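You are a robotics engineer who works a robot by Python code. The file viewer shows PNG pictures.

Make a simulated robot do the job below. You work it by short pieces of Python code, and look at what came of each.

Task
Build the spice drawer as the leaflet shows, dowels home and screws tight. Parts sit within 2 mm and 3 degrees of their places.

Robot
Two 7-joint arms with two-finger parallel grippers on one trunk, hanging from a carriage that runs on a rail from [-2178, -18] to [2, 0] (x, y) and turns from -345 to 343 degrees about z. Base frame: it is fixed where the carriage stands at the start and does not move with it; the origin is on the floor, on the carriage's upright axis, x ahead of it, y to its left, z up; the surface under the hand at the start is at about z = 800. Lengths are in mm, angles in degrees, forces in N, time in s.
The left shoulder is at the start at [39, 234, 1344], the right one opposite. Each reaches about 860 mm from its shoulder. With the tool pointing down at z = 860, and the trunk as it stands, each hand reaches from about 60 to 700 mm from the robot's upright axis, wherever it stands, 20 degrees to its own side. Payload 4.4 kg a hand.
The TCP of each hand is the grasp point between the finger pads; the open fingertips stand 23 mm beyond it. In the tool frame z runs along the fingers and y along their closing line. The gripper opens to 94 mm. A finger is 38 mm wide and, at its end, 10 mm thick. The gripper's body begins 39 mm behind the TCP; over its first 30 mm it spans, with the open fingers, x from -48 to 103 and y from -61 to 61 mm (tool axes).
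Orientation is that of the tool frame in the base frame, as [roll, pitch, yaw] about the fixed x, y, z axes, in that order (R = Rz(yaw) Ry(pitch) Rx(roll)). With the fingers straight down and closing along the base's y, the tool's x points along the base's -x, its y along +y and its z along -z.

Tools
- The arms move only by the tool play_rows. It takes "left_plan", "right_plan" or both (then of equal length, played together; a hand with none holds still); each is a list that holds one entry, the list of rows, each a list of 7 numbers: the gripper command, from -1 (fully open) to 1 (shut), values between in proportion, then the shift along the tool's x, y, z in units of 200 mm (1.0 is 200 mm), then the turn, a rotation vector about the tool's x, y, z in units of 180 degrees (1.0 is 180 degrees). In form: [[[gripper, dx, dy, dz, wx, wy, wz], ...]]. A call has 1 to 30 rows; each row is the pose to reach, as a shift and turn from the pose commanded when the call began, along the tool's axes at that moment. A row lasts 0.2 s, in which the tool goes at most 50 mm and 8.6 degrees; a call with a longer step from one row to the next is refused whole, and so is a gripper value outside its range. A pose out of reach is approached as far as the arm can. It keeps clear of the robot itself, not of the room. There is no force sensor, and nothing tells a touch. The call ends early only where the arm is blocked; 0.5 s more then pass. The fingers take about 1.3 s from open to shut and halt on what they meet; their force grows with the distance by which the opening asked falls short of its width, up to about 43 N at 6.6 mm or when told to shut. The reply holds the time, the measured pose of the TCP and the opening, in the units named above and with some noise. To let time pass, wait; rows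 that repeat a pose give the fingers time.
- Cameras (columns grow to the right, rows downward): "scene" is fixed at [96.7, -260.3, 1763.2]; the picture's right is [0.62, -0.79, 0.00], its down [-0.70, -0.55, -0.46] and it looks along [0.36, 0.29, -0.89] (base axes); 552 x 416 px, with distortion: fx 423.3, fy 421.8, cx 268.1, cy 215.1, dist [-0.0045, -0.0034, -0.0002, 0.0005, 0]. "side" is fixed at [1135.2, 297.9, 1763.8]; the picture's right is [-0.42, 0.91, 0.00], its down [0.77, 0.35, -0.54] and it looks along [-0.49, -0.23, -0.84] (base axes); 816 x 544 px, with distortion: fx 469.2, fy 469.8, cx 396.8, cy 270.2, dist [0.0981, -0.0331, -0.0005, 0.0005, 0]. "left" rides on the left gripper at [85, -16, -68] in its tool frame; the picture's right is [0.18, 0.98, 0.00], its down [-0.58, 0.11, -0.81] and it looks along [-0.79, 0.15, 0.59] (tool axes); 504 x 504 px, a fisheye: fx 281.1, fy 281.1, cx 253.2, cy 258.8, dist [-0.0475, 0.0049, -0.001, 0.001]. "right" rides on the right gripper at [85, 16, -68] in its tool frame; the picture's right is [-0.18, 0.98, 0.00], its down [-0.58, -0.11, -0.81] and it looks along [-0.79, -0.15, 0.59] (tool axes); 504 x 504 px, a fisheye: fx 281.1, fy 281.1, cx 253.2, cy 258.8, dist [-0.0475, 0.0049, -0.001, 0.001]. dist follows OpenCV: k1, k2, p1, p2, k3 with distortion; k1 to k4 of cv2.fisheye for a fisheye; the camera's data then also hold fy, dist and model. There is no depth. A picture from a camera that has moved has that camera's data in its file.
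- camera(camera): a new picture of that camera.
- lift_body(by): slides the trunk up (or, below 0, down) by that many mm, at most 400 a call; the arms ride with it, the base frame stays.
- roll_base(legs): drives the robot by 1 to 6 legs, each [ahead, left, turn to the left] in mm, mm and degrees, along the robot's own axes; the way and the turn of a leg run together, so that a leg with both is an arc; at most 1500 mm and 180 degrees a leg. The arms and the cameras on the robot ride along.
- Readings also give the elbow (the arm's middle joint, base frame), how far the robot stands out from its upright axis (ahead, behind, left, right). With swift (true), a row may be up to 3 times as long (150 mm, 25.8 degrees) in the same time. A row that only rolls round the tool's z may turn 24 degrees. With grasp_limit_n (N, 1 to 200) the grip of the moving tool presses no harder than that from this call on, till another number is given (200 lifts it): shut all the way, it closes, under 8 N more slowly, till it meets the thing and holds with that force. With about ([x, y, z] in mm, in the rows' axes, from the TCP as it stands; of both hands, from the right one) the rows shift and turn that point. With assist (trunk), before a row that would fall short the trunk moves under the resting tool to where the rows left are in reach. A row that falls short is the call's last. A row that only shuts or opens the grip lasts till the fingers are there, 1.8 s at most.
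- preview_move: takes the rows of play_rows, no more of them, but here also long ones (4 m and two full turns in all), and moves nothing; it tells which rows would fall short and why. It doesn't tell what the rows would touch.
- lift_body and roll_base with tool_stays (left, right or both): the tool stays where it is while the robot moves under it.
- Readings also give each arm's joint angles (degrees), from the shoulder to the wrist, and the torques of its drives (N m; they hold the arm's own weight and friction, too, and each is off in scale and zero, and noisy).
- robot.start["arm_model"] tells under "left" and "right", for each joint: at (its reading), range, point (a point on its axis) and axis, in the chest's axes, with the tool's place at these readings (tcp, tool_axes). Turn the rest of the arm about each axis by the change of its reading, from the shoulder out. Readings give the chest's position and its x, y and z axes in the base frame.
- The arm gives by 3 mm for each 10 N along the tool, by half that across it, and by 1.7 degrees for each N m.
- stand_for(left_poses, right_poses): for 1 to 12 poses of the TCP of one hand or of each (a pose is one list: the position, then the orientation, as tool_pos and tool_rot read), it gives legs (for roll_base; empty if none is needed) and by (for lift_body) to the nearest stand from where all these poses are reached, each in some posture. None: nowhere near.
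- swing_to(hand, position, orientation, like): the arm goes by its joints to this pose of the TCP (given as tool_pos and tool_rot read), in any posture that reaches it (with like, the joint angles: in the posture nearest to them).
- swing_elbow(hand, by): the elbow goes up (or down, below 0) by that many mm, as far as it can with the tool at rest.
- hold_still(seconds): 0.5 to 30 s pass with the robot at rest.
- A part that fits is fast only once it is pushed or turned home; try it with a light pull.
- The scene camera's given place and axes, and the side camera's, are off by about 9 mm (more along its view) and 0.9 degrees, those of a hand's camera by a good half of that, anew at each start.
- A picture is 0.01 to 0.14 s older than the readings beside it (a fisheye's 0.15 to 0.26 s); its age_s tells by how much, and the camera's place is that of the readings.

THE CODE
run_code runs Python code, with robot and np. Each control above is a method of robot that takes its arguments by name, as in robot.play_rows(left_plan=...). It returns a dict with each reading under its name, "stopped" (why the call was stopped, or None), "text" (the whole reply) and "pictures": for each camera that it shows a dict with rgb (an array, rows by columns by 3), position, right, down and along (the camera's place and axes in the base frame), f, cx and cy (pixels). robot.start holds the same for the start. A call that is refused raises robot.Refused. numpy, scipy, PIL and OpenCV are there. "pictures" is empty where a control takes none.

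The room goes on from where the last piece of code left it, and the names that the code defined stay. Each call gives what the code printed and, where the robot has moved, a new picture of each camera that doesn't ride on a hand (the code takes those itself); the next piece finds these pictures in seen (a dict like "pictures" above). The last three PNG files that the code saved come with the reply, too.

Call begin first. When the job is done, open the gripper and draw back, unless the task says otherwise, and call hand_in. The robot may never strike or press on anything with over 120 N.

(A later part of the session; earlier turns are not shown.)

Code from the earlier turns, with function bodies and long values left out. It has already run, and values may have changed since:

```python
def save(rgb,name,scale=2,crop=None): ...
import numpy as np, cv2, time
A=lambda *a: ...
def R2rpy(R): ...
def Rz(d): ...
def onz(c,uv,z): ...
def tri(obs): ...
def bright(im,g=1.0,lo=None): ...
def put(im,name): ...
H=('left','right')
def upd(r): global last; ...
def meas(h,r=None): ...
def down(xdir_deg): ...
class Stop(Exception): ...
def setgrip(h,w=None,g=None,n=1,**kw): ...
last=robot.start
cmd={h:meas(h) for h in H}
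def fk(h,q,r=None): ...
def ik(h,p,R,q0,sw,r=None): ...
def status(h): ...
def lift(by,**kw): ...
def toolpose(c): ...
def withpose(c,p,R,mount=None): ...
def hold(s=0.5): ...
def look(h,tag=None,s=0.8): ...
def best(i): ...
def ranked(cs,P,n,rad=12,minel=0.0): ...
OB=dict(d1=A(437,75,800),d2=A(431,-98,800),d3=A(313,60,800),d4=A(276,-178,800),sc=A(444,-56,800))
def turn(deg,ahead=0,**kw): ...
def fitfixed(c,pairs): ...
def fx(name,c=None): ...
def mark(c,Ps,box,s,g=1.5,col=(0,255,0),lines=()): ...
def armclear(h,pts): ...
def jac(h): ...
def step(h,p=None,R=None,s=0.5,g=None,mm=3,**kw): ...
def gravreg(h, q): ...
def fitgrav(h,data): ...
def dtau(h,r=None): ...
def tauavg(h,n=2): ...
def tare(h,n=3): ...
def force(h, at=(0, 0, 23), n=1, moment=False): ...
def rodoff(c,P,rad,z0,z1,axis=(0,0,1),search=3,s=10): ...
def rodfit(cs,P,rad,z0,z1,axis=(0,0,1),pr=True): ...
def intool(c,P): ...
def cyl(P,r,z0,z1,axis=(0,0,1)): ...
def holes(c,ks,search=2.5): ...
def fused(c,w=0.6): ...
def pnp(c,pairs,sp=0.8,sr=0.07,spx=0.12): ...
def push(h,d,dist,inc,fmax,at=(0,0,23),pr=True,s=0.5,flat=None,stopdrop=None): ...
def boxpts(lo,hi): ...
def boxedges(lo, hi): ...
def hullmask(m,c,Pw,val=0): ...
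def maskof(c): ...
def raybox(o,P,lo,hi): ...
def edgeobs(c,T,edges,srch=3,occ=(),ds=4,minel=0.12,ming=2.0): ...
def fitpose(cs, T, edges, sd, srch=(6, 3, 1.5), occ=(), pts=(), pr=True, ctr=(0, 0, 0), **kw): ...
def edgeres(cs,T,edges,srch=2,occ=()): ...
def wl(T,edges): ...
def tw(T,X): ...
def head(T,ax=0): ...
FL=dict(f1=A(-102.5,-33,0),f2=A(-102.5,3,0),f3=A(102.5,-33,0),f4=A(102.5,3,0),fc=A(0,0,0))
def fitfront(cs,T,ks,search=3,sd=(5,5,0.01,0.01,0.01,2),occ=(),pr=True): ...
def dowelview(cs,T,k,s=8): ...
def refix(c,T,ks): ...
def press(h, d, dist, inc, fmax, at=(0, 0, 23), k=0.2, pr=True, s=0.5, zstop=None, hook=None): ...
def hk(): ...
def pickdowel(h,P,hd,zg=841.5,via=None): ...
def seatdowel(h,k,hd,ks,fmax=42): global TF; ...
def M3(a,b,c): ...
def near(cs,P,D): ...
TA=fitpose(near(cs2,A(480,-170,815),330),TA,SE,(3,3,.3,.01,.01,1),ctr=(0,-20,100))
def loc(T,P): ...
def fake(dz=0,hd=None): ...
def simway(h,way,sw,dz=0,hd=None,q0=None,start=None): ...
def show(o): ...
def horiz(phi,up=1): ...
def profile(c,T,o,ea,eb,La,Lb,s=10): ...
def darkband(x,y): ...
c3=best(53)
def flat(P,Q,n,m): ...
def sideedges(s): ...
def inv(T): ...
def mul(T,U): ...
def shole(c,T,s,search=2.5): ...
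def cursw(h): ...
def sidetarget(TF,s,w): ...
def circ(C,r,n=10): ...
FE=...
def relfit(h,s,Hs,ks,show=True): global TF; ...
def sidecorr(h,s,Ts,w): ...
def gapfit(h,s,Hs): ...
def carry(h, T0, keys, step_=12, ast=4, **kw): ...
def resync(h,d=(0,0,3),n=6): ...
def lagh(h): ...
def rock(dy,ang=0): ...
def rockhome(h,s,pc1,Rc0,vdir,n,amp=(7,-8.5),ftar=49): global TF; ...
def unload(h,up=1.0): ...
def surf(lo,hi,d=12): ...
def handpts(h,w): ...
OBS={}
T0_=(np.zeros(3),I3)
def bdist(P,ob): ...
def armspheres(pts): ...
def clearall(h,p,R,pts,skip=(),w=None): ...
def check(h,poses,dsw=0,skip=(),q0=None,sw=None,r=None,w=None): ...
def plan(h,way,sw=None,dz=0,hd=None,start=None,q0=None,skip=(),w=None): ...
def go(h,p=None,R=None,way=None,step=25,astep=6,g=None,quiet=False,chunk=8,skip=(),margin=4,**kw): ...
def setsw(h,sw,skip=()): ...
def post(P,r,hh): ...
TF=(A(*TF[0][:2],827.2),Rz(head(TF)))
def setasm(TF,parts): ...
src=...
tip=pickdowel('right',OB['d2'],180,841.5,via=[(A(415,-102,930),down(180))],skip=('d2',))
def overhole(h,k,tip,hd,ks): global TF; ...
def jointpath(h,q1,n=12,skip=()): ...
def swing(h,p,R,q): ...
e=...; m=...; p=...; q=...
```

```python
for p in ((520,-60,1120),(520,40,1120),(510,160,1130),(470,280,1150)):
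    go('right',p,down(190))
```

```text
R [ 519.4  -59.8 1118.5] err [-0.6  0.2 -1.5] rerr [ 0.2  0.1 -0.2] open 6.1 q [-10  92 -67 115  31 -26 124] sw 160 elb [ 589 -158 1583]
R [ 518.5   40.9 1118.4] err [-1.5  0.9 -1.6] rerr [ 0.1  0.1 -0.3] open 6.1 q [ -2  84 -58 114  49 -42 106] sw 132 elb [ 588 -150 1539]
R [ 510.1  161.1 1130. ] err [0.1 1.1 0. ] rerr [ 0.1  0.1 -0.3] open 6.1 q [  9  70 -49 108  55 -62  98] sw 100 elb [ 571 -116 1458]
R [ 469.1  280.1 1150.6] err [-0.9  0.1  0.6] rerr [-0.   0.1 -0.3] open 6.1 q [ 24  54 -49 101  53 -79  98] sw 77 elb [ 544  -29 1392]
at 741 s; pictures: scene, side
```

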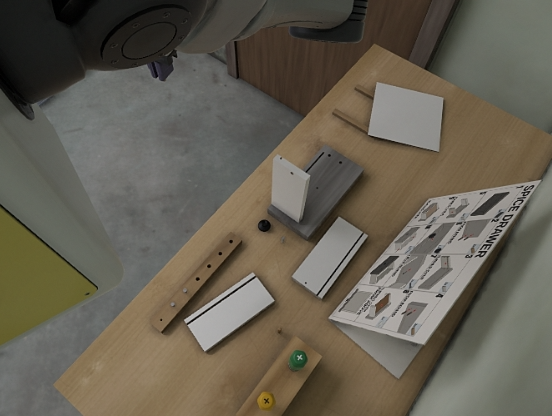

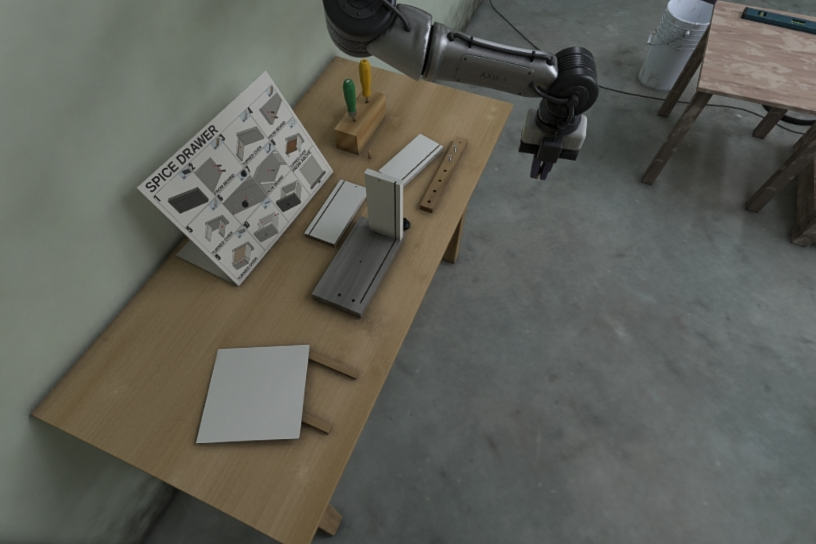

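```python
turn(-25.6)
go('right',(710,-15,1160),down(180))
def safelift(by,skip=()):
    for h in H:
        for s in (0.5,1):
            p,R,pts,ax=fk(h,last[h+'_joint angles']); dz=A(0,0,by*s); o=clearall(h,p+dz,R,pts+dz,skip)
            if min(o.values())<10 and by<0: print(h,min(o,key=o.get),min(o.values())); raise Stop('lift clearance')
    lift(by)
safelift(-215); resync('right',n=4)
d=overhole('right','f1',tip,180,['f1','f2']); status('right')
```

```text
['time: 743.1', 'trunk travel left (down, up): [-740.0, 30.0]', 'robot x, y, heading: [-2.8, -0.2, 44.9]', 'stands out: [485.0, 94.0, 542.0, 606.0]', 'chest position: [-0.1, -0.1, 1603.6]', 'chest axes: [[0.7074, 0.7068, 0.0], [-0.7068, 0.7074, 0.0], [0.0, 0.0, 1.0]]']
L [ 161.6  447.4 1249.4] err [0. 0. 0.] rerr [0. 0. 0.] open 94.0 q [ 38  41 -57 114  54 -99  58] sw 63 elb [-158  497 1379]
R [ 544.5   52.5 1150.7] err [0. 0. 0.] rerr [0. 0. 0.] open 6.1 q [ 24  54 -49 102  53 -79  98] sw 77 elb [ 478 -258 1394]
R [ 709.   -15.3 1161.6] err [-1.  -0.3  1.6] rerr [-0.1 -0.1 -0.1] open 6.1 q [ 33  56 -47  73  65 -74  54] sw 80 elb [ 504 -248 1424]
L [ 162.1  446.8 1035.4] err [ 0.5 -0.6  1. ] rerr [ 0.1 -0.1 -0. ] open 94.0 q [ 38  41 -56 114  54 -99  58] sw 63 elb [-159  493 1163]
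R [709.6 -16.3 945.7] err [-0.4 -1.3  0.7] rerr [-0.1 -0.2 -0.2] open 6.1 q [ 33  56 -48  73  65 -74  54] sw 81 elb [ 504 -252 1210]
resync [-0.33 -0.85  0.59 -0.11 -0.2  -0.18] [0.47 0.25 0.24]
holes 2 fit d [ 1.19  0.57 -0.17  0.    0.   -0.03] n 121 med px 0.13
[610.02 -40.97 827.03] 179.932376504427 [  2.55   0.36 -24.31] [-0.11  0.03  0.14]
R [711.   -7.8 892.5] err [-0.4  0.8 -0.1] rerr [0.2 0.2 0.3] open 6.1 q [ 33  50 -48  63  63 -69  49] sw 79 elb [ 494 -220 1184]
at 756 s; pictures: scene, side, a.png
```

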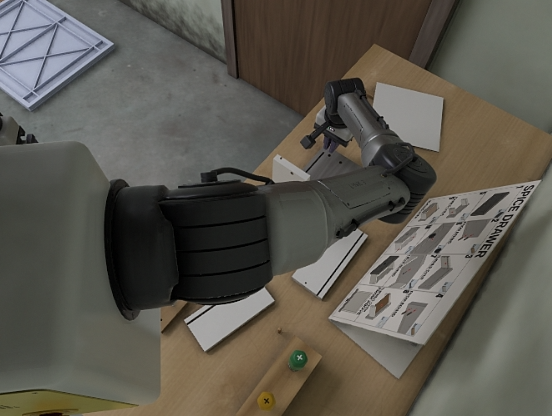

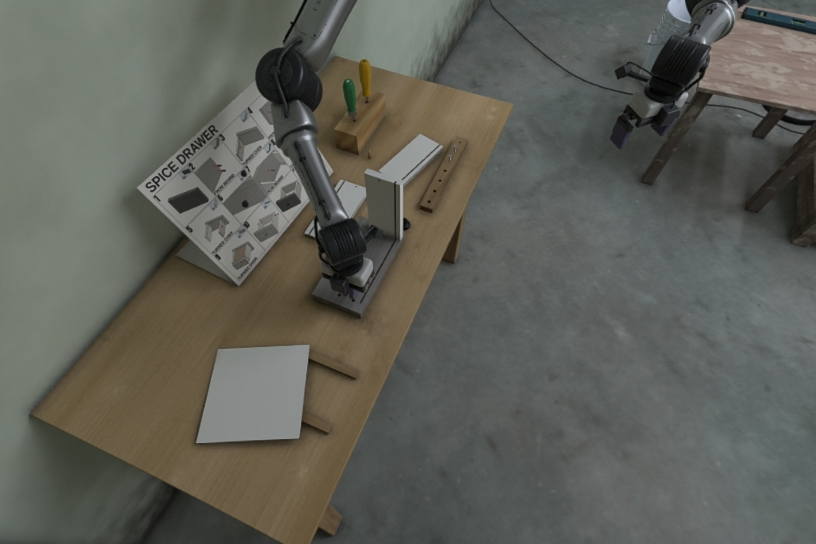

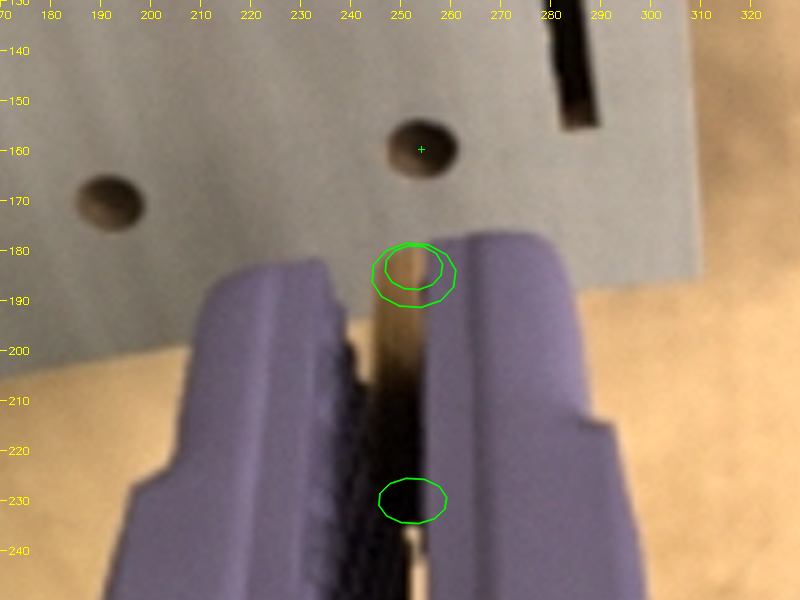

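```python
def startdowel(h,d,tip):
    go(h,cmd[h][0]+d+A(0,0,2),step=5,quiet=True,skip=('front',)); tare(h); z0=cmd[h][0][2]-2
    log=press(h,(0,0,-1),12,1,7,tip,pr=False); print([(round(l[1],1),round(z0-l[3][2],1)) for l in log])
    depth=z0-np.mean([l[3][2] for l in log[-2:]]); print('depth',depth)
    if depth<4: raise Stop('not in')
def seatdowel(h,k,hd,ks,fmax=42):
    global TF
    step(h,cmd[h][0]+A(0,0,2),s=0); setgrip(h,40,quiet=True)
    P=tw(TF,FL[k]); go(h,P+A(0,0,56),down(hd),step=6,quiet=True); c=fused(look(h))
    TF=fitfront([c],TF,ks,sd=(3,3,0.3,.01,.01,1),pr=False); P=tw(TF,FL[k])
    a=dowelview([c],TF,k,10)
    setgrip(h,g=1,quiet=True); go(h,P+A(0,0,22+25),step=4,quiet=True); tare(h,2)
    log=press(h,(0,0,-1),34,2,fmax,k=0.3,pr=False); print([(round(l[1]),float(l[3][2])) for l in log],log[-1][2])
    unload(h); go(h,P+A(0,0,56),step=4,quiet=True); setgrip(h,60,quiet=True); c=fused(look(h))
    TF=fitfront([c],TF,ks,sd=(3,3,0.3,.01,.01,1),pr=False); print(TF[0],head(TF))
    return a,c
startdowel('right',d+A(-0.25,0,0),tip)
a,c=seatdowel('right','f1',180,['f2'])
put(np.hstack([a,dowelview([c],TF,'f1',10)]),'a.png'); setasm(TF,'B')
```

```text
[(np.float64(-0.0), np.float64(-2.4)), (np.float64(0.1), np.float64(-0.5)), (np.float64(0.4), np.float64(0.1)), (np.float64(-0.1), np.float64(1.2)), (np.float64(-0.1), np.float64(3.8)), (np.float64(2.8), np.float64(4.1)), (np.float64(3.9), np.float64(3.5)), (np.float64(3.3), np.float64(4.8)), (np.float64(4.3), np.float64(5.3)), (np.float64(4.8), np.float64(6.5)), (np.float64(6.6), np.float64(6.6)), (np.float64(6.9), np.float64(6.6))]
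depth 6.600455774342777
[(5, 874.3), (6, 874.6), (8, 872.6), (11, 872.1), (13, 870.6), (16, 869.5), (18, 868.3), (20, 867.8), (23, 868.7), (27, 868.7), (31, 868.6), (35, 868.6), (39, 868.6), (43, 868.6)] [-3.76 -0.61 43.06]
unloaded [ 1.  -0.8 -1.3] [715.1  -7.3 868.6]
[611.1  -40.88 827.17] 179.9260657424739
at 797 s; pictures: scene, side, a.png
```

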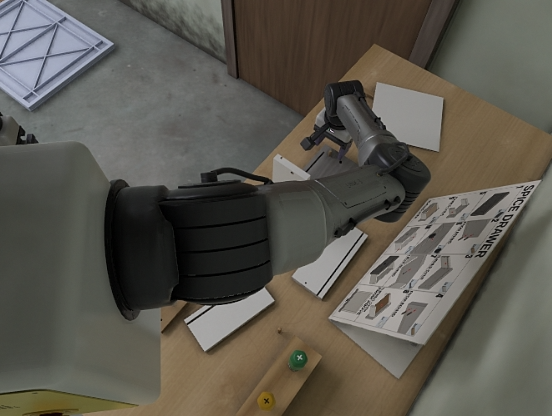

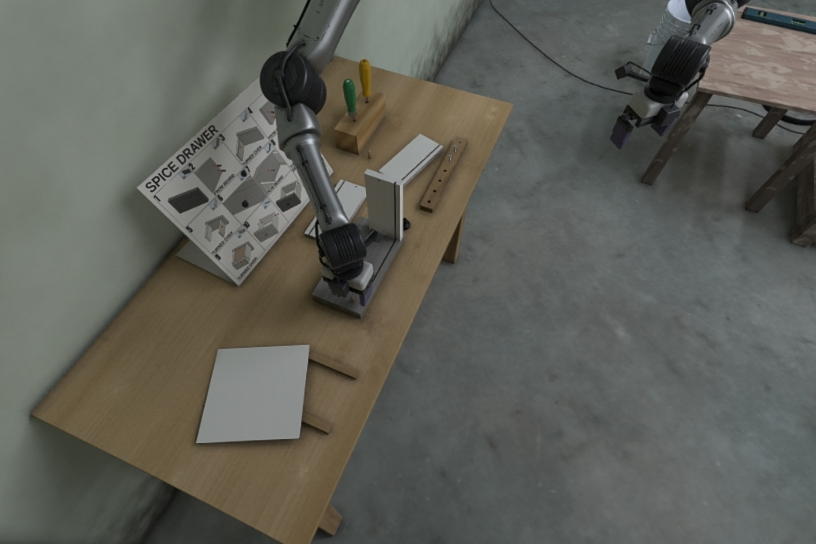

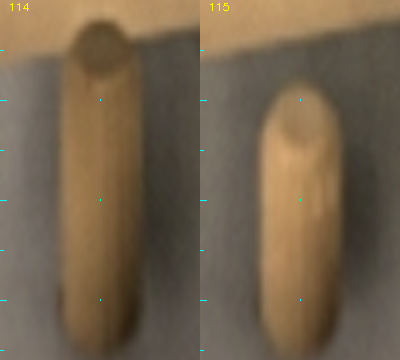

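```python
OBS['dw1']=post(tw(TF,FL['f1']),5,46)
lift(200); setgrip('right',94,quiet=True)
go('right',(620,-20,1100),down(270))
go('right',(500,-50,1100),down(340))
go('right',(400,-90,1080),down(390))
go('right',(360,-110,1000),down(405)); c1=fused(look('right'))
save(bright(c1['rgb'],1.4),'a.png',2,(0,0,504,340))
```

```text
L [ 163.1  445.5 1233.6] err [ 1.5 -1.9 -0.8] rerr [ 0.1 -0.1 -0. ] open 94.0 q [ 38  41 -56 114  54 -99  58] sw 63 elb [-160  494 1361]
R [ 713.6   -7.4 1082.1] err [-0.4  0.7 -1.1] rerr [0.2 0.2 0.4] open 60.1 q [ 33  49 -49  60  64 -68  48] sw 79 elb [ 495 -210 1376]
R [ 618.8  -19.5 1100.2] err [-1.2  0.5  0.2] rerr [ 0.1 -0.2  0.1] open 93.6 q [ 29  61 -60  88  63 -64 -20] sw 93 elb [ 495 -281 1420]
R [ 499.6  -50.6 1101.1] err [-0.4 -0.6  1.1] rerr [-0.  -0.1  0.2] open 93.6 q [ 25  69 -71 110  52 -59 -67] sw 104 elb [ 488 -321 1447]
R [ 399.9  -90.1 1080.8] err [-0.1 -0.1  0.8] rerr [ 0.  -0.2  0.2] open 93.6 q [ 21  70 -82 120  34 -57 -99] sw 115 elb [ 476 -336 1442]
R [ 358.  -109.8 1000.9] err [-2.   0.2  0.9] rerr [0.2 0.2 0.1] open 93.6 q [  16   62  -88  109   24  -50 -107] sw 123 elb [ 456 -323 1393]
at 812 s; pictures: scene, side, a.png
```

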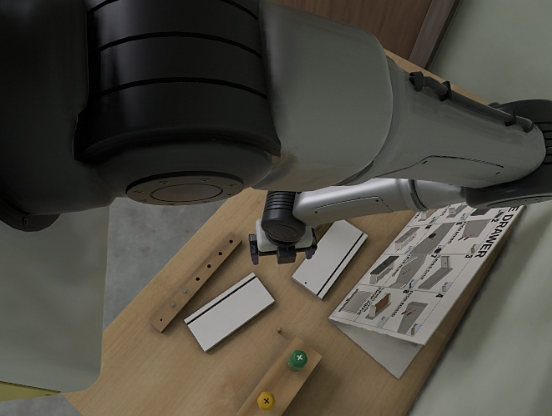

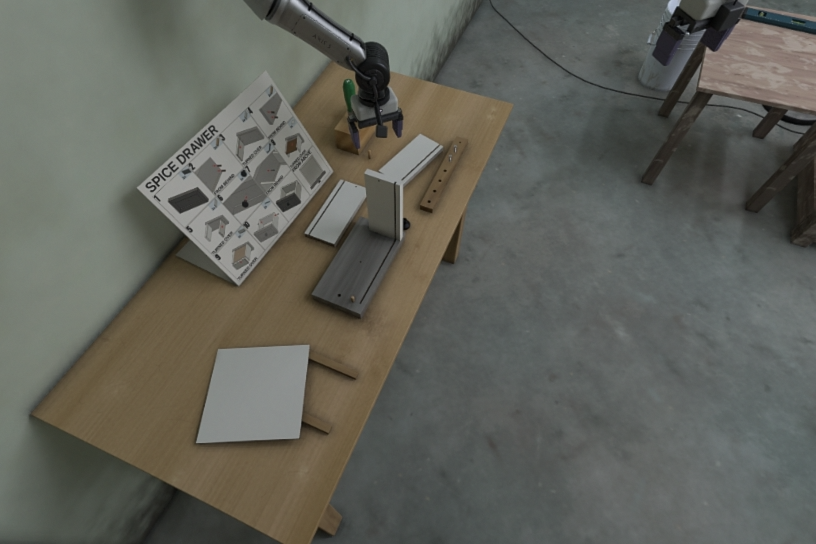

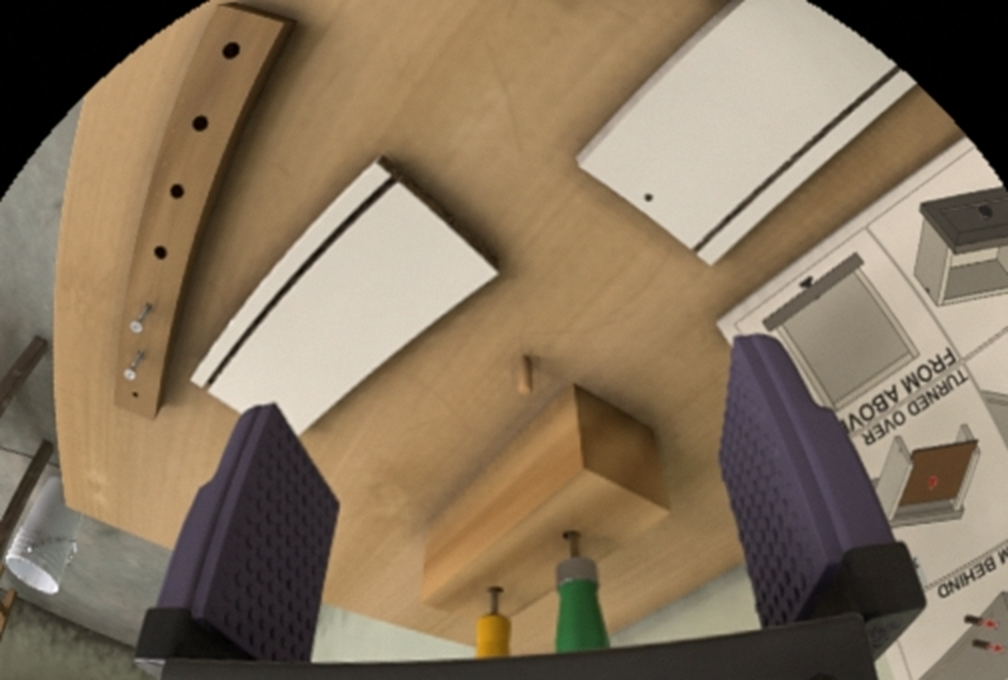

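```python
go('right',(290,-140,1075),down(420)); c2=fused(look('right'))
go('right',(315,-205,1075),down(380)); c3=fused(look('right'))
save(bright(c2['rgb'],1.4),'a.png',2,(0,0,504,340)); save(bright(c3['rgb'],1.4),'b.png',2,(0,0,504,340))
print(onz(c1,(288,192),800),onz(c1,(327,215),800))
P=onz(c1,(288,192),800)
for z in (865,870,875,880): print(z,onz(c1,A([(292,235),(334.5,255),(212,300),(285.5,268),(247.5,294.5)]),z)[:,:2].round(1).tolist())
```

```text
R [ 290.1 -141.6 1076.4] err [ 0.1 -1.6  1.4] rerr [0.1 0.  0.1] open 93.6 q [  12   69  -92  128   12  -60 -110] sw 137 elb [ 455 -349 1428]
CLEARANCE 9 ([('arm-wall', -12), ('fing-green', 99), ('hand-leaf', 112)], 0, array([ 27,  75,  42,  16, 149,  57,  72]), array([-39,  70, -36, 126,  15, -52, -91]))
R [ 290.5 -141.3 1076. ] err [ 0.5 -1.3  1. ] rerr [ 0.1  0.2 -0. ] open 93.6 q [  12   69  -92  128   12  -60 -110] sw 137 elb [ 455 -349 1428]
Traceback (most recent call last):
  File "code87", line 2, in <module>
    go('right',(315,-205,1075),down(380)); c3=fused(look('right'))
    ~~^^^^^^^^^^^^^^^^^^^^^^^^^^^^^^^^^^^
Stop: clearance
at 815 s; pictures: scene, side
```

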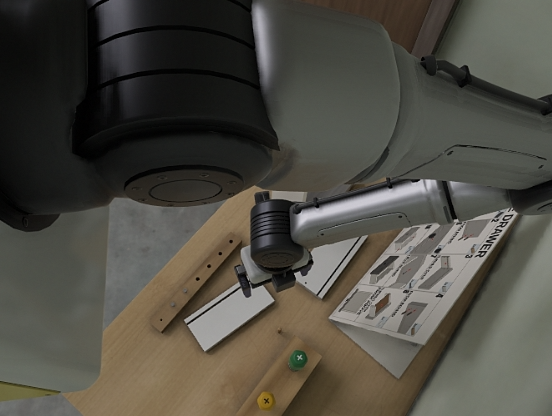

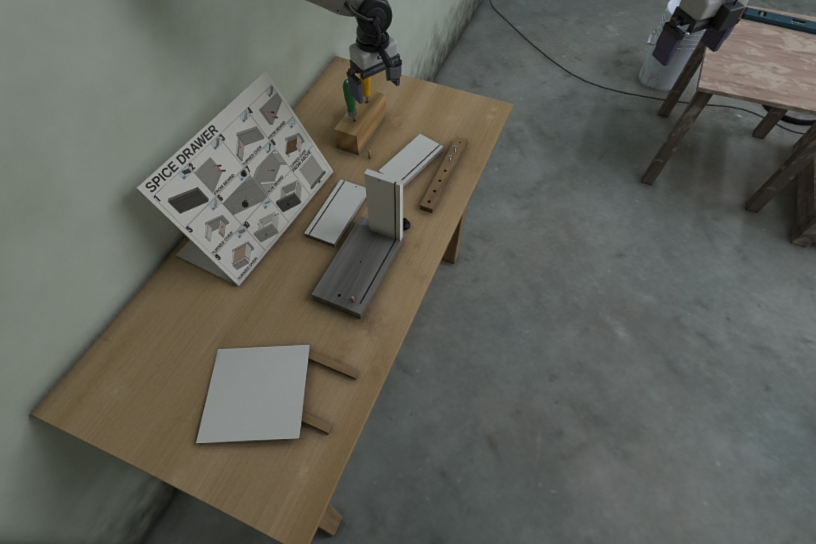

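```python
save(bright(c2['rgb'],1.4),'a.png',2,(0,0,504,340))
print(onz(c1,(288,192),800),onz(c1,(327,215),800))
for z in (865,870,875,880): print(z,onz(c1,A([(292,235),(334.5,255),(212,300),(285.5,268),(247.5,294.5)]),z)[:,:2].round(1).tolist())
```

```text
[ 268.43 -223.02  800.  ] [ 269.19 -291.79  800.  ]
865 [[263.4, -226.4], [266.2, -293.5], [76.2, -226.4], [209.9, -261.7], [123.8, -261.0]]
870 [[267.6, -222.3], [270.3, -287.7], [85.1, -222.3], [215.4, -256.7], [131.5, -256.0]]
875 [[271.8, -218.2], [274.5, -281.9], [94.0, -218.2], [220.9, -251.7], [139.2, -251.0]]
880 [[276.0, -214.1], [278.6, -276.1], [102.9, -214.0], [226.5, -246.7], [146.9, -246.0]]
at 815 s; pictures: a.png
```

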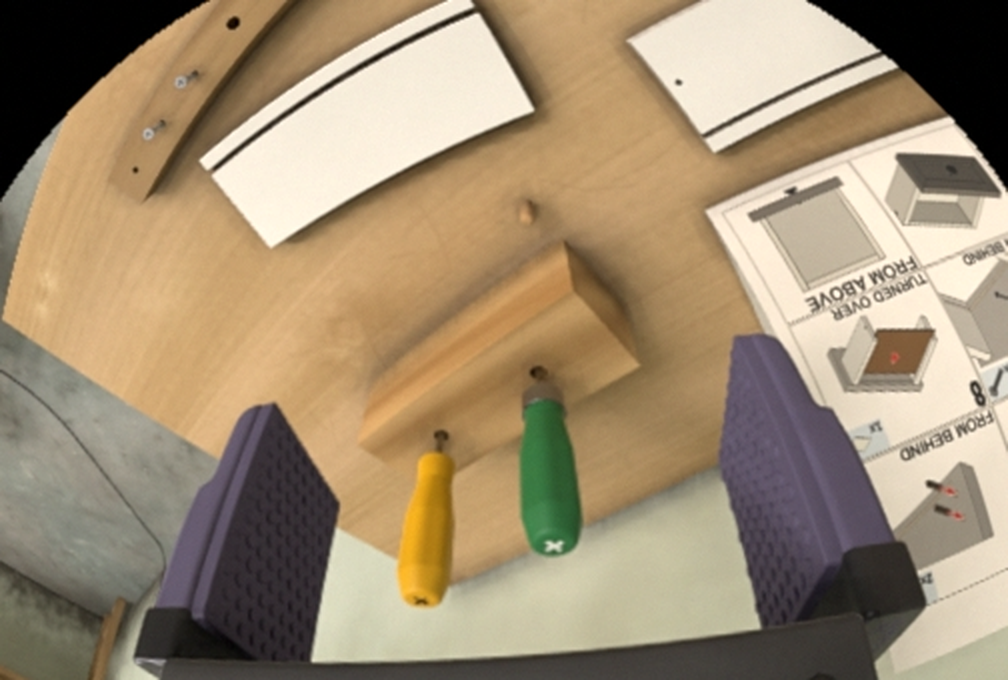

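```python
print(tri([(c1,(262.7,194.5)),(c2,(263.7,109))]), tri([(c1,(285.5,268)),(c2,(269,186.5))]), tri([(c1,(247.5,294.5)),(c2,(220.5,218))]))
print(onz(c2,(277,273),995),onz(c2,(211,300.5),995))
OBS['block']=(T0_,(86,-292,800),(270,-221,871.5))
OB['d4']=A(*onz(c1,(262.7,194.5),830)[:2],800); print(OB['d4']); OBS['d4']=post(OB['d4'],5,31)
tip=pickdowel('right',OB['d4'],410,841.5,via=[(A(295,-150,980),down(410))],skip=('d4',)); print(tip); status('right'); del OBS['d4']
```

```text
(array([ 268.49, -183.  ,  831.46]), [0.72, 0.67]) (array([ 217.89, -253.69,  872.29]), [0.52, 0.53]) (array([ 130.98, -256.02,  869.68]), [0.16, 0.16])
[ 218.89 -258.01  995.  ] [ 128.29 -256.78  995.  ]
[ 267.64 -184.57  800.  ]
top [ 266.82 -184.14  830.  ] 2.76 0.44 0.55 d [ -0.95   0.79 -34.19]
CLEARANCE 0 ([('arm-green', 1), ('fing-block', 8), ('body-block', 12)], 0, array([ 69,  67,  56,  63, 161,  80,  75]), array([  3,  44, -91,  76,   3, -33, -97]))
R [ 267.4 -185.3  864.5] err [-0.2 -0.7  0.5] rerr [0.  0.4 0.2] open 23.8 q [  3  47 -92  82   4 -35 -97] sw 168 elb [ 380 -302 1311]
Traceback (most recent call last):
  File "code89", line 5, in <module>
    tip=pickdowel('right',OB['d4'],410,841.5,via=[(A(295,-150,980),down(410))],skip=('d4',)); print(tip); status('right'); del OBS['d4']
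Stop: clearance
at 821 s; pictures: scene, side
```

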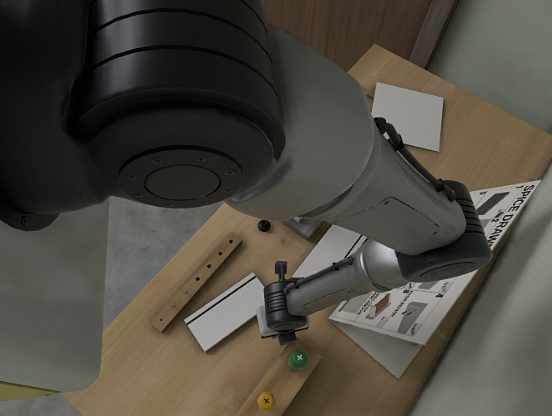

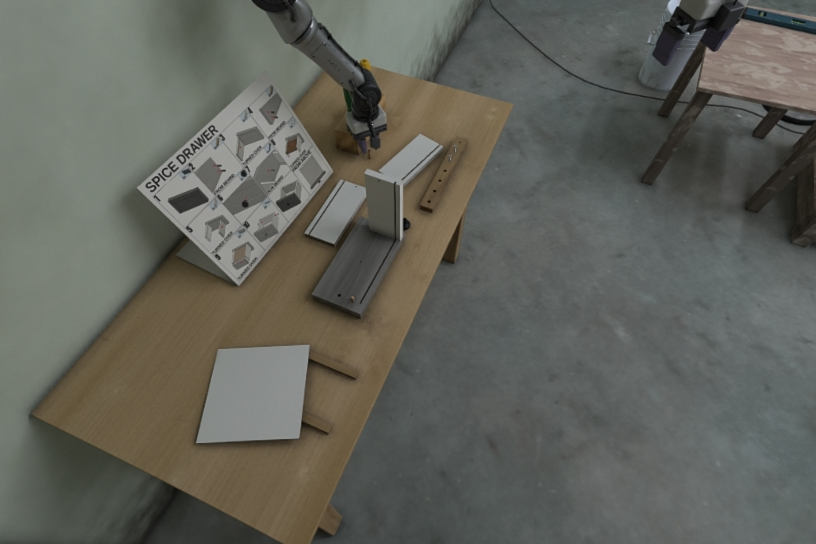

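```python
OBS['green']=((A(218,-257,800),Rz(55)),(-14,-14,0),(14,14,197))
OB['d4']=A(266.8,-184.1,800)
src2=src.replace("    go(h,way=(via or [])+[(A(P[0],P[1],900),down(hd))],quiet=True)\n","    go(h,way=(via or [])+[(A(P[0],P[1],z_in),down(hd))],quiet=True,skip=skip)\n").replace("skip=()):","skip=(),z_in=900):").replace("o['rms']<0.45","o['rms']<0.6"); exec(src2)
tip=pickdowel('right',OB['d4'],425,841.5,skip=('d4',),z_in=866); print(tip); status('right'); del OBS['d4']
```

```text
top [ 267.35 -183.62  830.  ] 2.82 0.48 0.32 d [  0.94   0.75 -34.15]
in tool [ 0.21 -0.52 11.82] F [ 0.09  0.22 -0.11]
open 6.4
[ 0.21  0.   41.82]
R [ 266.1 -183.5  912.6] err [-1.6 -0.2  1.1] rerr [-0.   0.2  0.2] open 6.4 q [   8   52  -98   95    2  -42 -107] sw 171 elb [ 410 -314 1339]
at 832 s; pictures: scene, side, a.png
```

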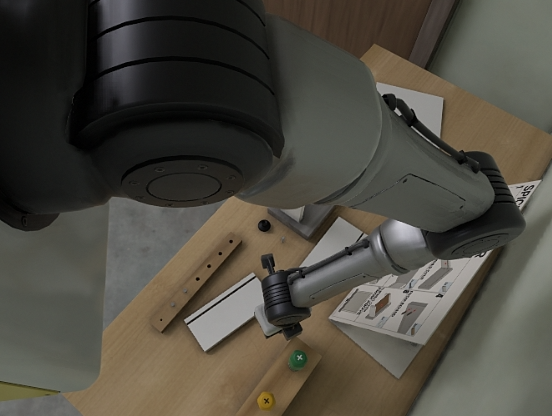

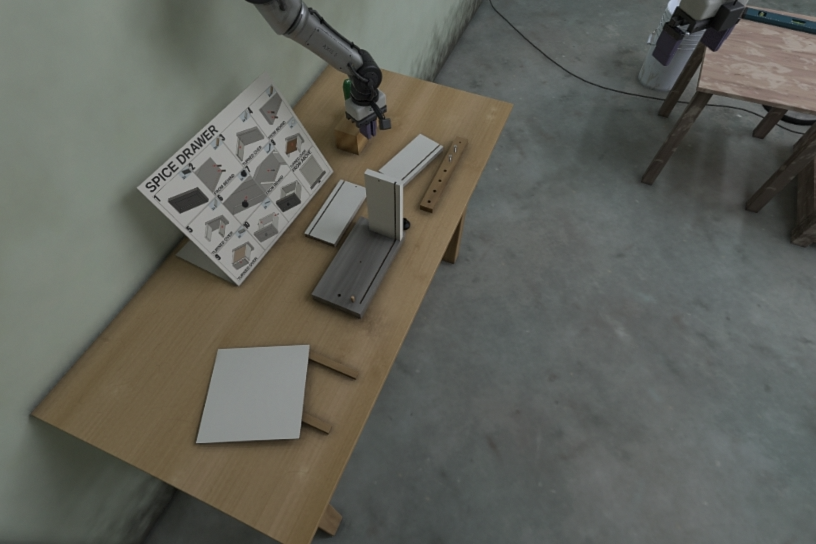

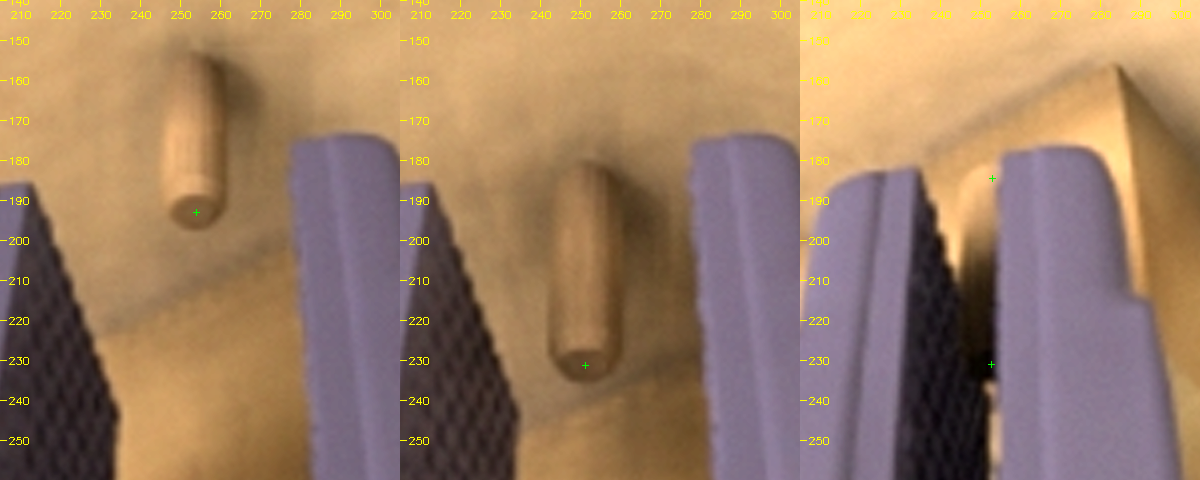

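```python
for p,hd in (((300,-135,980),410),((330,-110,1085),405),((400,-90,1095),390),((500,-50,1105),340),((620,-20,1105),270),((713,-40,1125),180)):
    go('right',p,down(hd),quiet=True)
status('right'); safelift(-195)
d=overhole('right','f2',tip,180,['f2']); status('right')
```

```text
R [ 712.7  -39.5 1124.4] err [-0.3  0.5 -0.6] rerr [0.1 0.1 0.3] open 6.4 q [ 32  57 -49  70  67 -70  51] sw 85 elb [ 502 -257 1410]
L [ 162.2  446.9 1041.4] err [ 0.6 -0.5  2. ] rerr [ 0.1 -0.1 -0. ] open 94.0 q [ 38  41 -57 114  54 -99  58] sw 63 elb [-159  495 1169]
R [711.7 -40.6 929.6] err [-1.3 -0.6 -0.4] rerr [0.1 0.1 0.3] open 6.4 q [ 33  58 -51  70  68 -69  51] sw 86 elb [ 505 -258 1219]
holes 1 fit d [ 0.19 -0.39 -0.03 -0.   -0.   -0.01] n 118 med px 0.13
[611.28 -41.28 827.17] 179.91183671564622 [  0.88  -0.72 -23.71] [-0.4   0.26 -0.3 ]
R [712.3 -43.  893.8] err [-1.3  1.   0.8] rerr [0.1 0.1 0.3] open 6.4 q [ 32  54 -51  64  67 -66  48] sw 86 elb [ 499 -243 1201]
at 851 s; pictures: scene, side, a.png
```

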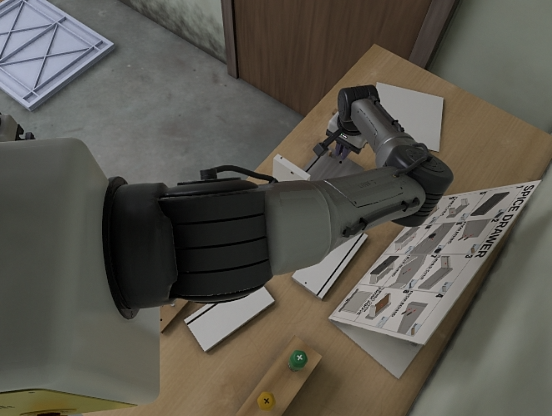

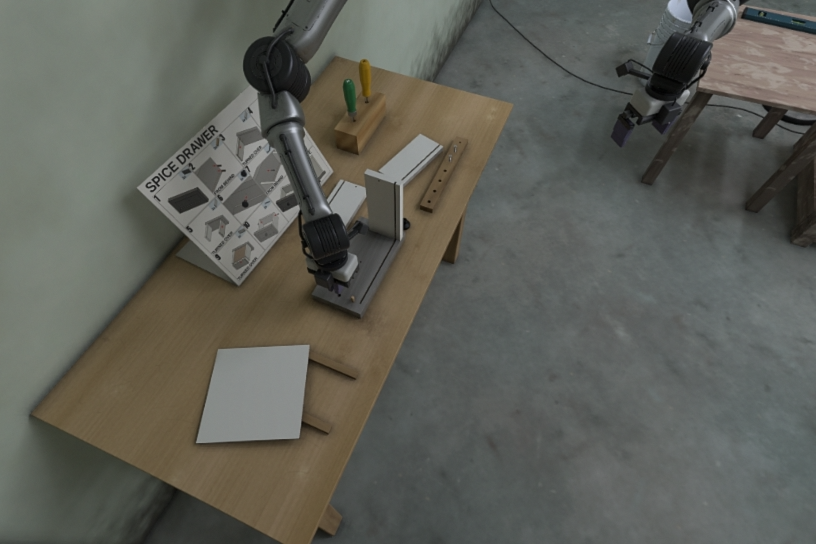

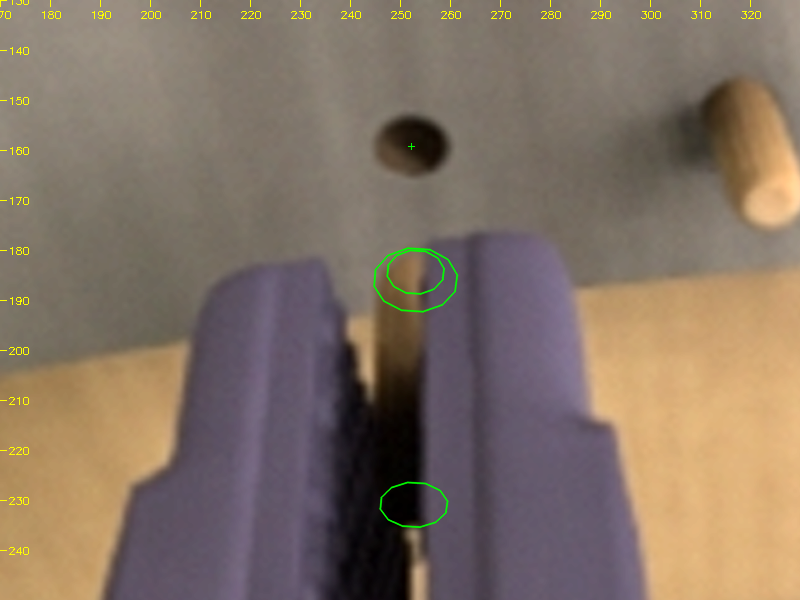

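```python
def seatdowel(h,k,hd,ks,fmax=42):
    global TF
    step(h,cmd[h][0]+A(0,0,2),s=0); setgrip(h,22,quiet=True)
    P=tw(TF,FL[k]); go(h,P+A(0,0,56),down(hd),step=6,quiet=True,skip=('dw1',)); setgrip(h,40,quiet=True); c=fused(look(h))
    TF=fitfront([c],TF,ks,sd=(3,3,0.3,.01,.01,1),pr=False); P=tw(TF,FL[k])
    a=dowelview([c],TF,k,10)
    setgrip(h,g=1,quiet=True); go(h,P+A(0,0,22+25.5),step=4,quiet=True); tare(h,2)
    log=press(h,(0,0,-1),34,2,fmax,k=0.3,pr=False); print([(round(l[1]),float(l[3][2])) for l in log],log[-1][2])
    unload(h); go(h,P+A(0,0,56),step=4,quiet=True); setgrip(h,94,quiet=True); c=fused(look(h))
    TF=fitfront([c],TF,ks,sd=(3,3,0.3,.01,.01,1),pr=False); print(TF[0],head(TF))
    return a,c
startdowel('right',d,tip)
a,c=seatdowel('right','f2',180,['fc'])
put(np.hstack([a,dowelview([c],TF,'f2',10),dowelview([c],TF,'f1',10)]),'a.png'); setasm(TF,'B'); OBS['dw2']=post(tw(TF,FL['f2']),5,46)
```

```text
[(np.float64(-0.0), np.float64(-0.3)), (np.float64(0.0), np.float64(1.1)), (np.float64(0.5), np.float64(1.4)), (np.float64(0.6), np.float64(1.2)), (np.float64(0.5), np.float64(3.4)), (np.float64(0.2), np.float64(5.4)), (np.float64(2.1), np.float64(4.5)), (np.float64(1.8), np.float64(5.0)), (np.float64(2.8), np.float64(8.1)), (np.float64(2.8), np.float64(8.1)), (np.float64(5.5), np.float64(8.4)), (np.float64(5.0), np.float64(8.7))]
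depth 8.537111681030296
[(3, 873.1), (7, 872.2), (11, 872.5), (13, 873.0), (15, 870.1), (17, 870.2), (19, 869.3), (22, 868.6), (25, 867.1), (4, 868.4), (9, 868.8), (12, 867.8), (17, 867.0), (20, 866.7), (26, 866.6), (30, 866.6), (32, 866.7)] [-3.44 -0.22 32.2 ]
unloaded [-0.  -0.5  0.8] [715.7 -41.2 866.7]
[608.69 -44.42 826.85] 179.94703475222812
at 897 s; pictures: scene, side, a.png
```

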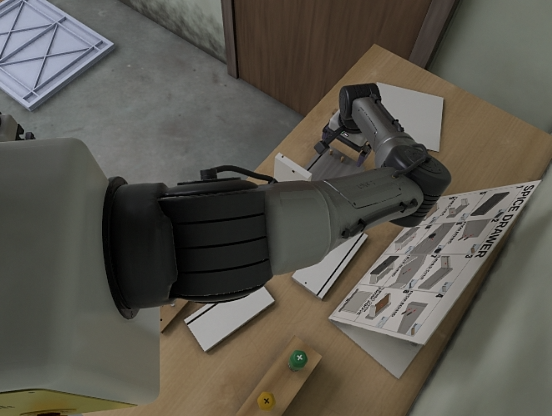

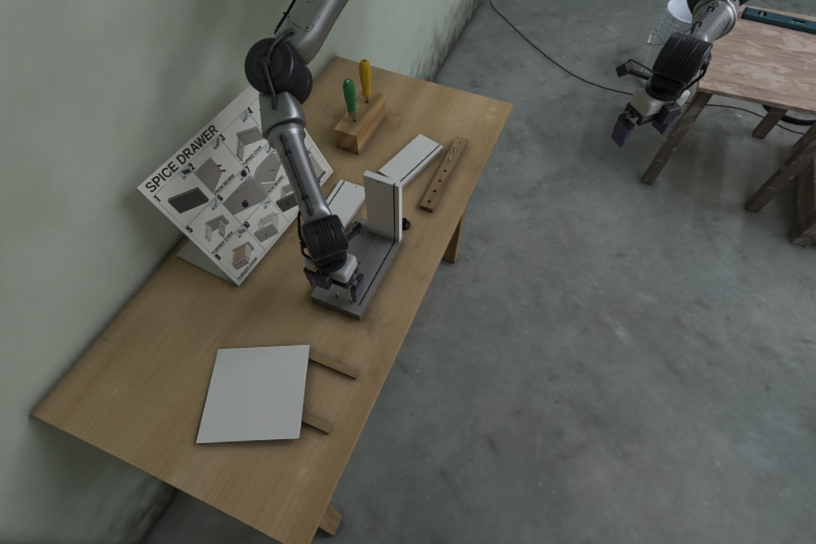

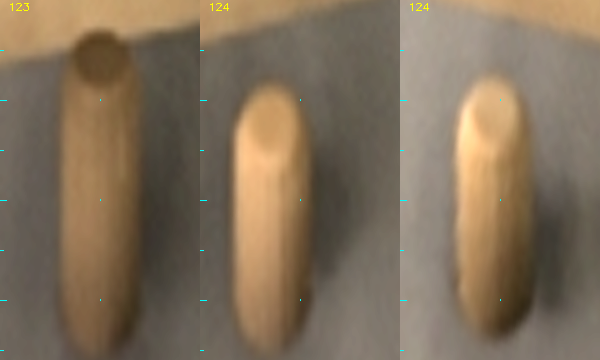

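```python
status('right'); print(last['chest position'],last['robot x, y, heading'])
resync('right',n=4)
go('right',(712,-35,900),down(180),quiet=True); c1=fused(look('right'))
go('right',(700,-40,905),down(250),quiet=True); c2=fused(look('right'))
def dtops(cs,T,ks):
    return [e for k in ks for e in circ(FL[k]+A(0,0,18),2.9)]
for it in range(2): TF=fitfront([c1,c2],(A(*TF[0][:2],827.0),Rz(head(TF))),['fc'],search=6,sd=(5,5,0.3,.01,.01,2),occ=[OBS['sideB']])
print(TF[0],head(TF))
put(np.hstack([dowelview([refix(c,TF,['fc']) for c in (c1,c2)],TF,k,10) for k in ('f1','f2')]),'a.png')
put(mark(c1,[],(60,0,440,260),2.5,1.3,lines=wl(TF,FE)),'b.png')
```

```text
R [716.4 -42.1 894.8] err [ 1.4  2.8 11.3] rerr [0.2 0.1 0.2] open 93.8 q [ 31  53 -49  63  66 -67  47] sw 84 elb [ 496 -240 1197]
[-0.5, 0.9, 1393.0] [-2.7, -0.2, 44.9]
resync [ 2.18  1.92 11.43  0.17  0.09  0.2 ] [0.39 0.66 0.44]
holes 1 fit d [-5.35  2.78  0.3   0.    0.   -0.08] n 222 med px 0.18
holes 0 fit d [-1.27  0.01  0.28  0.   -0.   -0.01] n 215 med px 0.18
[602.07 -41.63 827.28] 179.8604715223954
at 906 s; pictures: scene, side, a.png, b.png
```

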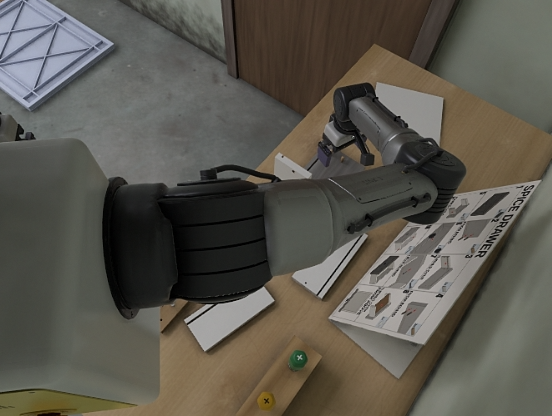

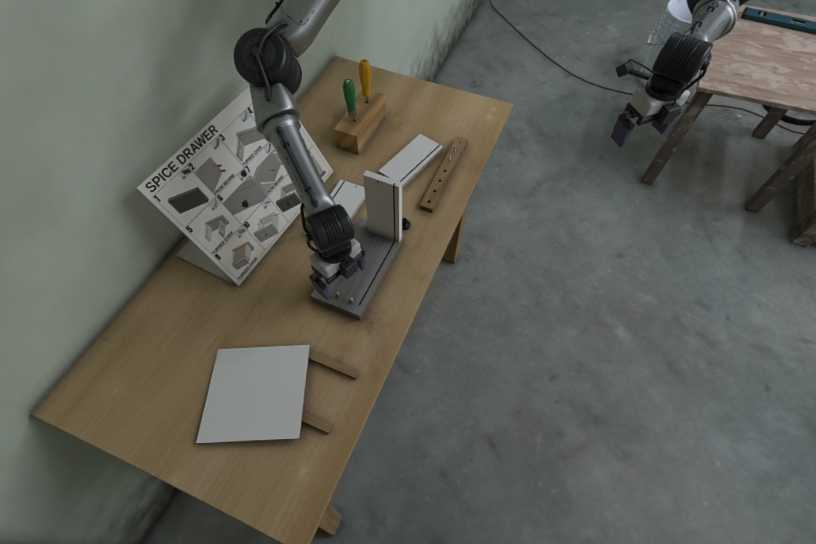

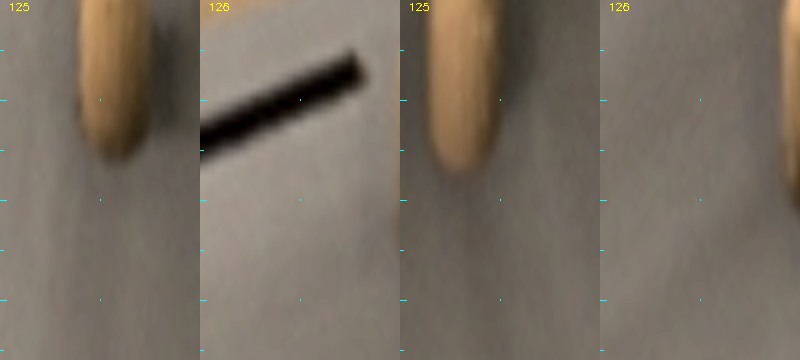

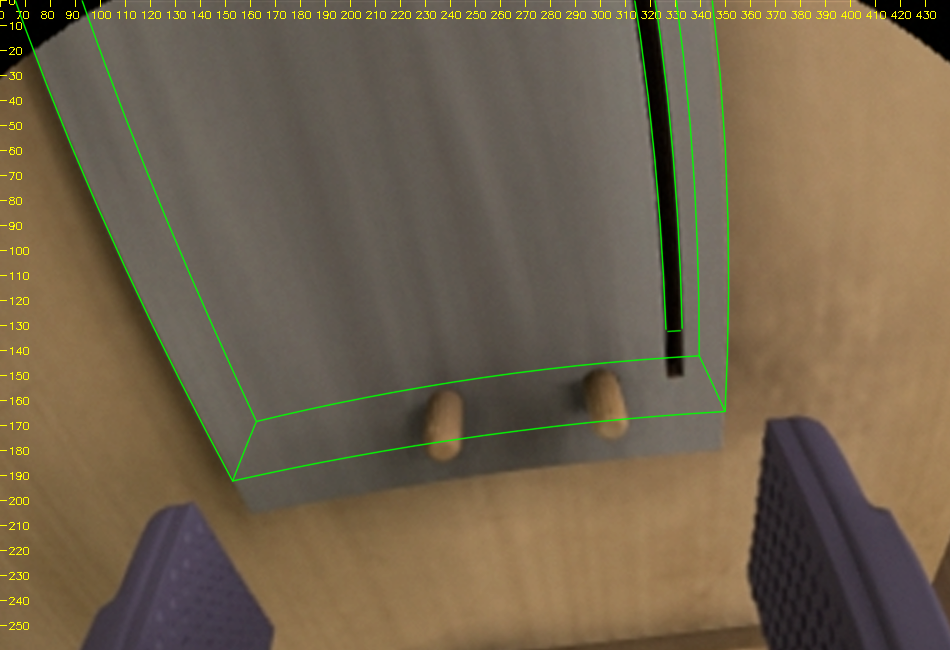

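```python
def fused(c,w=0.6):
    p,R=toolpose(c); pc,Rc=c['cmd']
    if np.linalg.norm(pc-p)>3: print('WARN cmd off',(p-pc).round(1)); w=0
    return withpose(c,p+(pc-p)*w,R)
TF=(A(611.5,-41.3,827.0),Rz(179.9))
TF=fitfront([c1,c2],TF,['fc'],search=3,sd=(3,3,0.3,.01,.01,2),occ=[OBS['sideB']]); print(TF[0],head(TF))
put(np.hstack([dowelview([refix(c,TF,['fc']) for c in (c1,c2)],TF,k,10) for k in ('f1','f2')]),'a.png')
```

```text
holes 1 fit d [ 3.84 -0.36  0.27  0.01  0.   -0.03] n 293 med px 0.21
[615.34 -41.66 827.27] 179.869549612546
at 906 s; pictures: a.png
```

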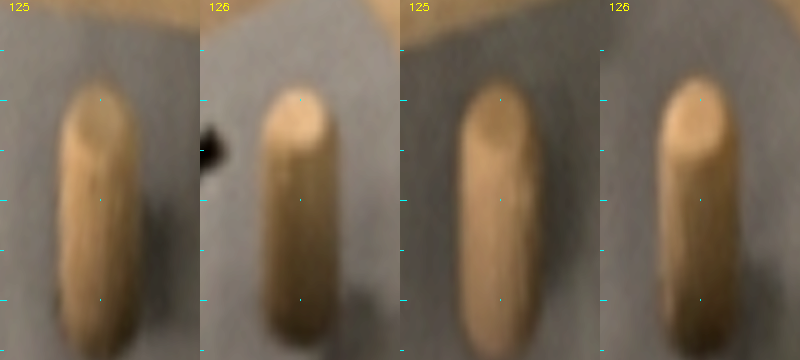

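```python
setasm(TF,'B'); OBS['dw2']=post(tw(TF,FL['f2']),5,46); OBS['dw1']=post(tw(TF,FL['f1']),5,46)
P=tw(TF,FL['f2']); go('right',P+A(0,0,65),down(180),quiet=True); setgrip('right',g=1,quiet=True); go('right',P+A(0,0,41.5),step=4,quiet=True,skip=('dw1','dw2')); tare('right',2)
log=press('right',(0,0,-1),30,3,40,k=0.35,pr=False); print([(round(l[1]),float(l[3][2])) for l in log]); unload('right')
go('right',P+A(0,0,70),step=5,skip=('dw1','dw2')); setgrip('right',94,quiet=True)
go('right',(700,-150,920),down(180)); lift(125)
G=tw(TA,(0,-20.5,112)); ha=head(TA,2); print(G,ha)
for sw in (90,110,130): plan('right',[(A(G[0],G[1],1000),down(ha)),(A(G[0],G[1],824),down(ha))],sw,skip=('sideA','table'))
```

```text
[(6, 867.3), (11, 867.2), (19, 868.0), (25, 867.9), (27, 868.7), (37, 868.7), (43, 866.8)]
unloaded [-0.6 -0.4  0.4] [722.9 -45.8 866.8]
R [716.8 -44.8 898.3] err [-1.   0.1  1. ] rerr [-0.   0.3  0.2] open 0.0 q [ 31  54 -48  63  66 -67  47] sw 83 elb [ 498 -241 1200]
R [ 700.6 -149.   918.9] err [ 0.6  1.  -1.1] rerr [0.1 0.3 0.2] open 93.9 q [ 19  68 -47  74  75 -60  45] sw 100 elb [ 486 -327 1249]
L [ 162.   446.3 1164.8] err [ 0.4 -1.1  0.4] rerr [-0.1  0.1  0. ] open 94.0 q [ 38  41 -57 114  54 -99  58] sw 63 elb [-160  499 1294]
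R [ 700.  -149.3 1043.6] err [ 0.   0.7 -1.4] rerr [-0.   0.3  0.2] open 93.9 q [ 20  69 -48  74  76 -60  45] sw 100 elb [ 486 -327 1377]
[ 471.61 -172.17  807.89] -179.37470542269565
[('arm-wall', 3), ('fing-front', 9), ('hand-leaf', 25)] res 0 lim [ 32  63 120  35  97  48 110] q [-15  40 -24  73  40 -47  52]
[('fing-front', 9), ('arm-wall', 11), ('hand-leaf', 25)] res 0 lim [38 73 83 35 84 60 96] q [ -6  50 -47  73  45 -38  66]
[('fing-front', 9), ('hand-leaf', 25), ('body-front', 36)] res 0 lim [72 67 29 35 70 73 79] q [ 10  55 -76  73  48 -29  82]
at 931 s; pictures: scene, side
```

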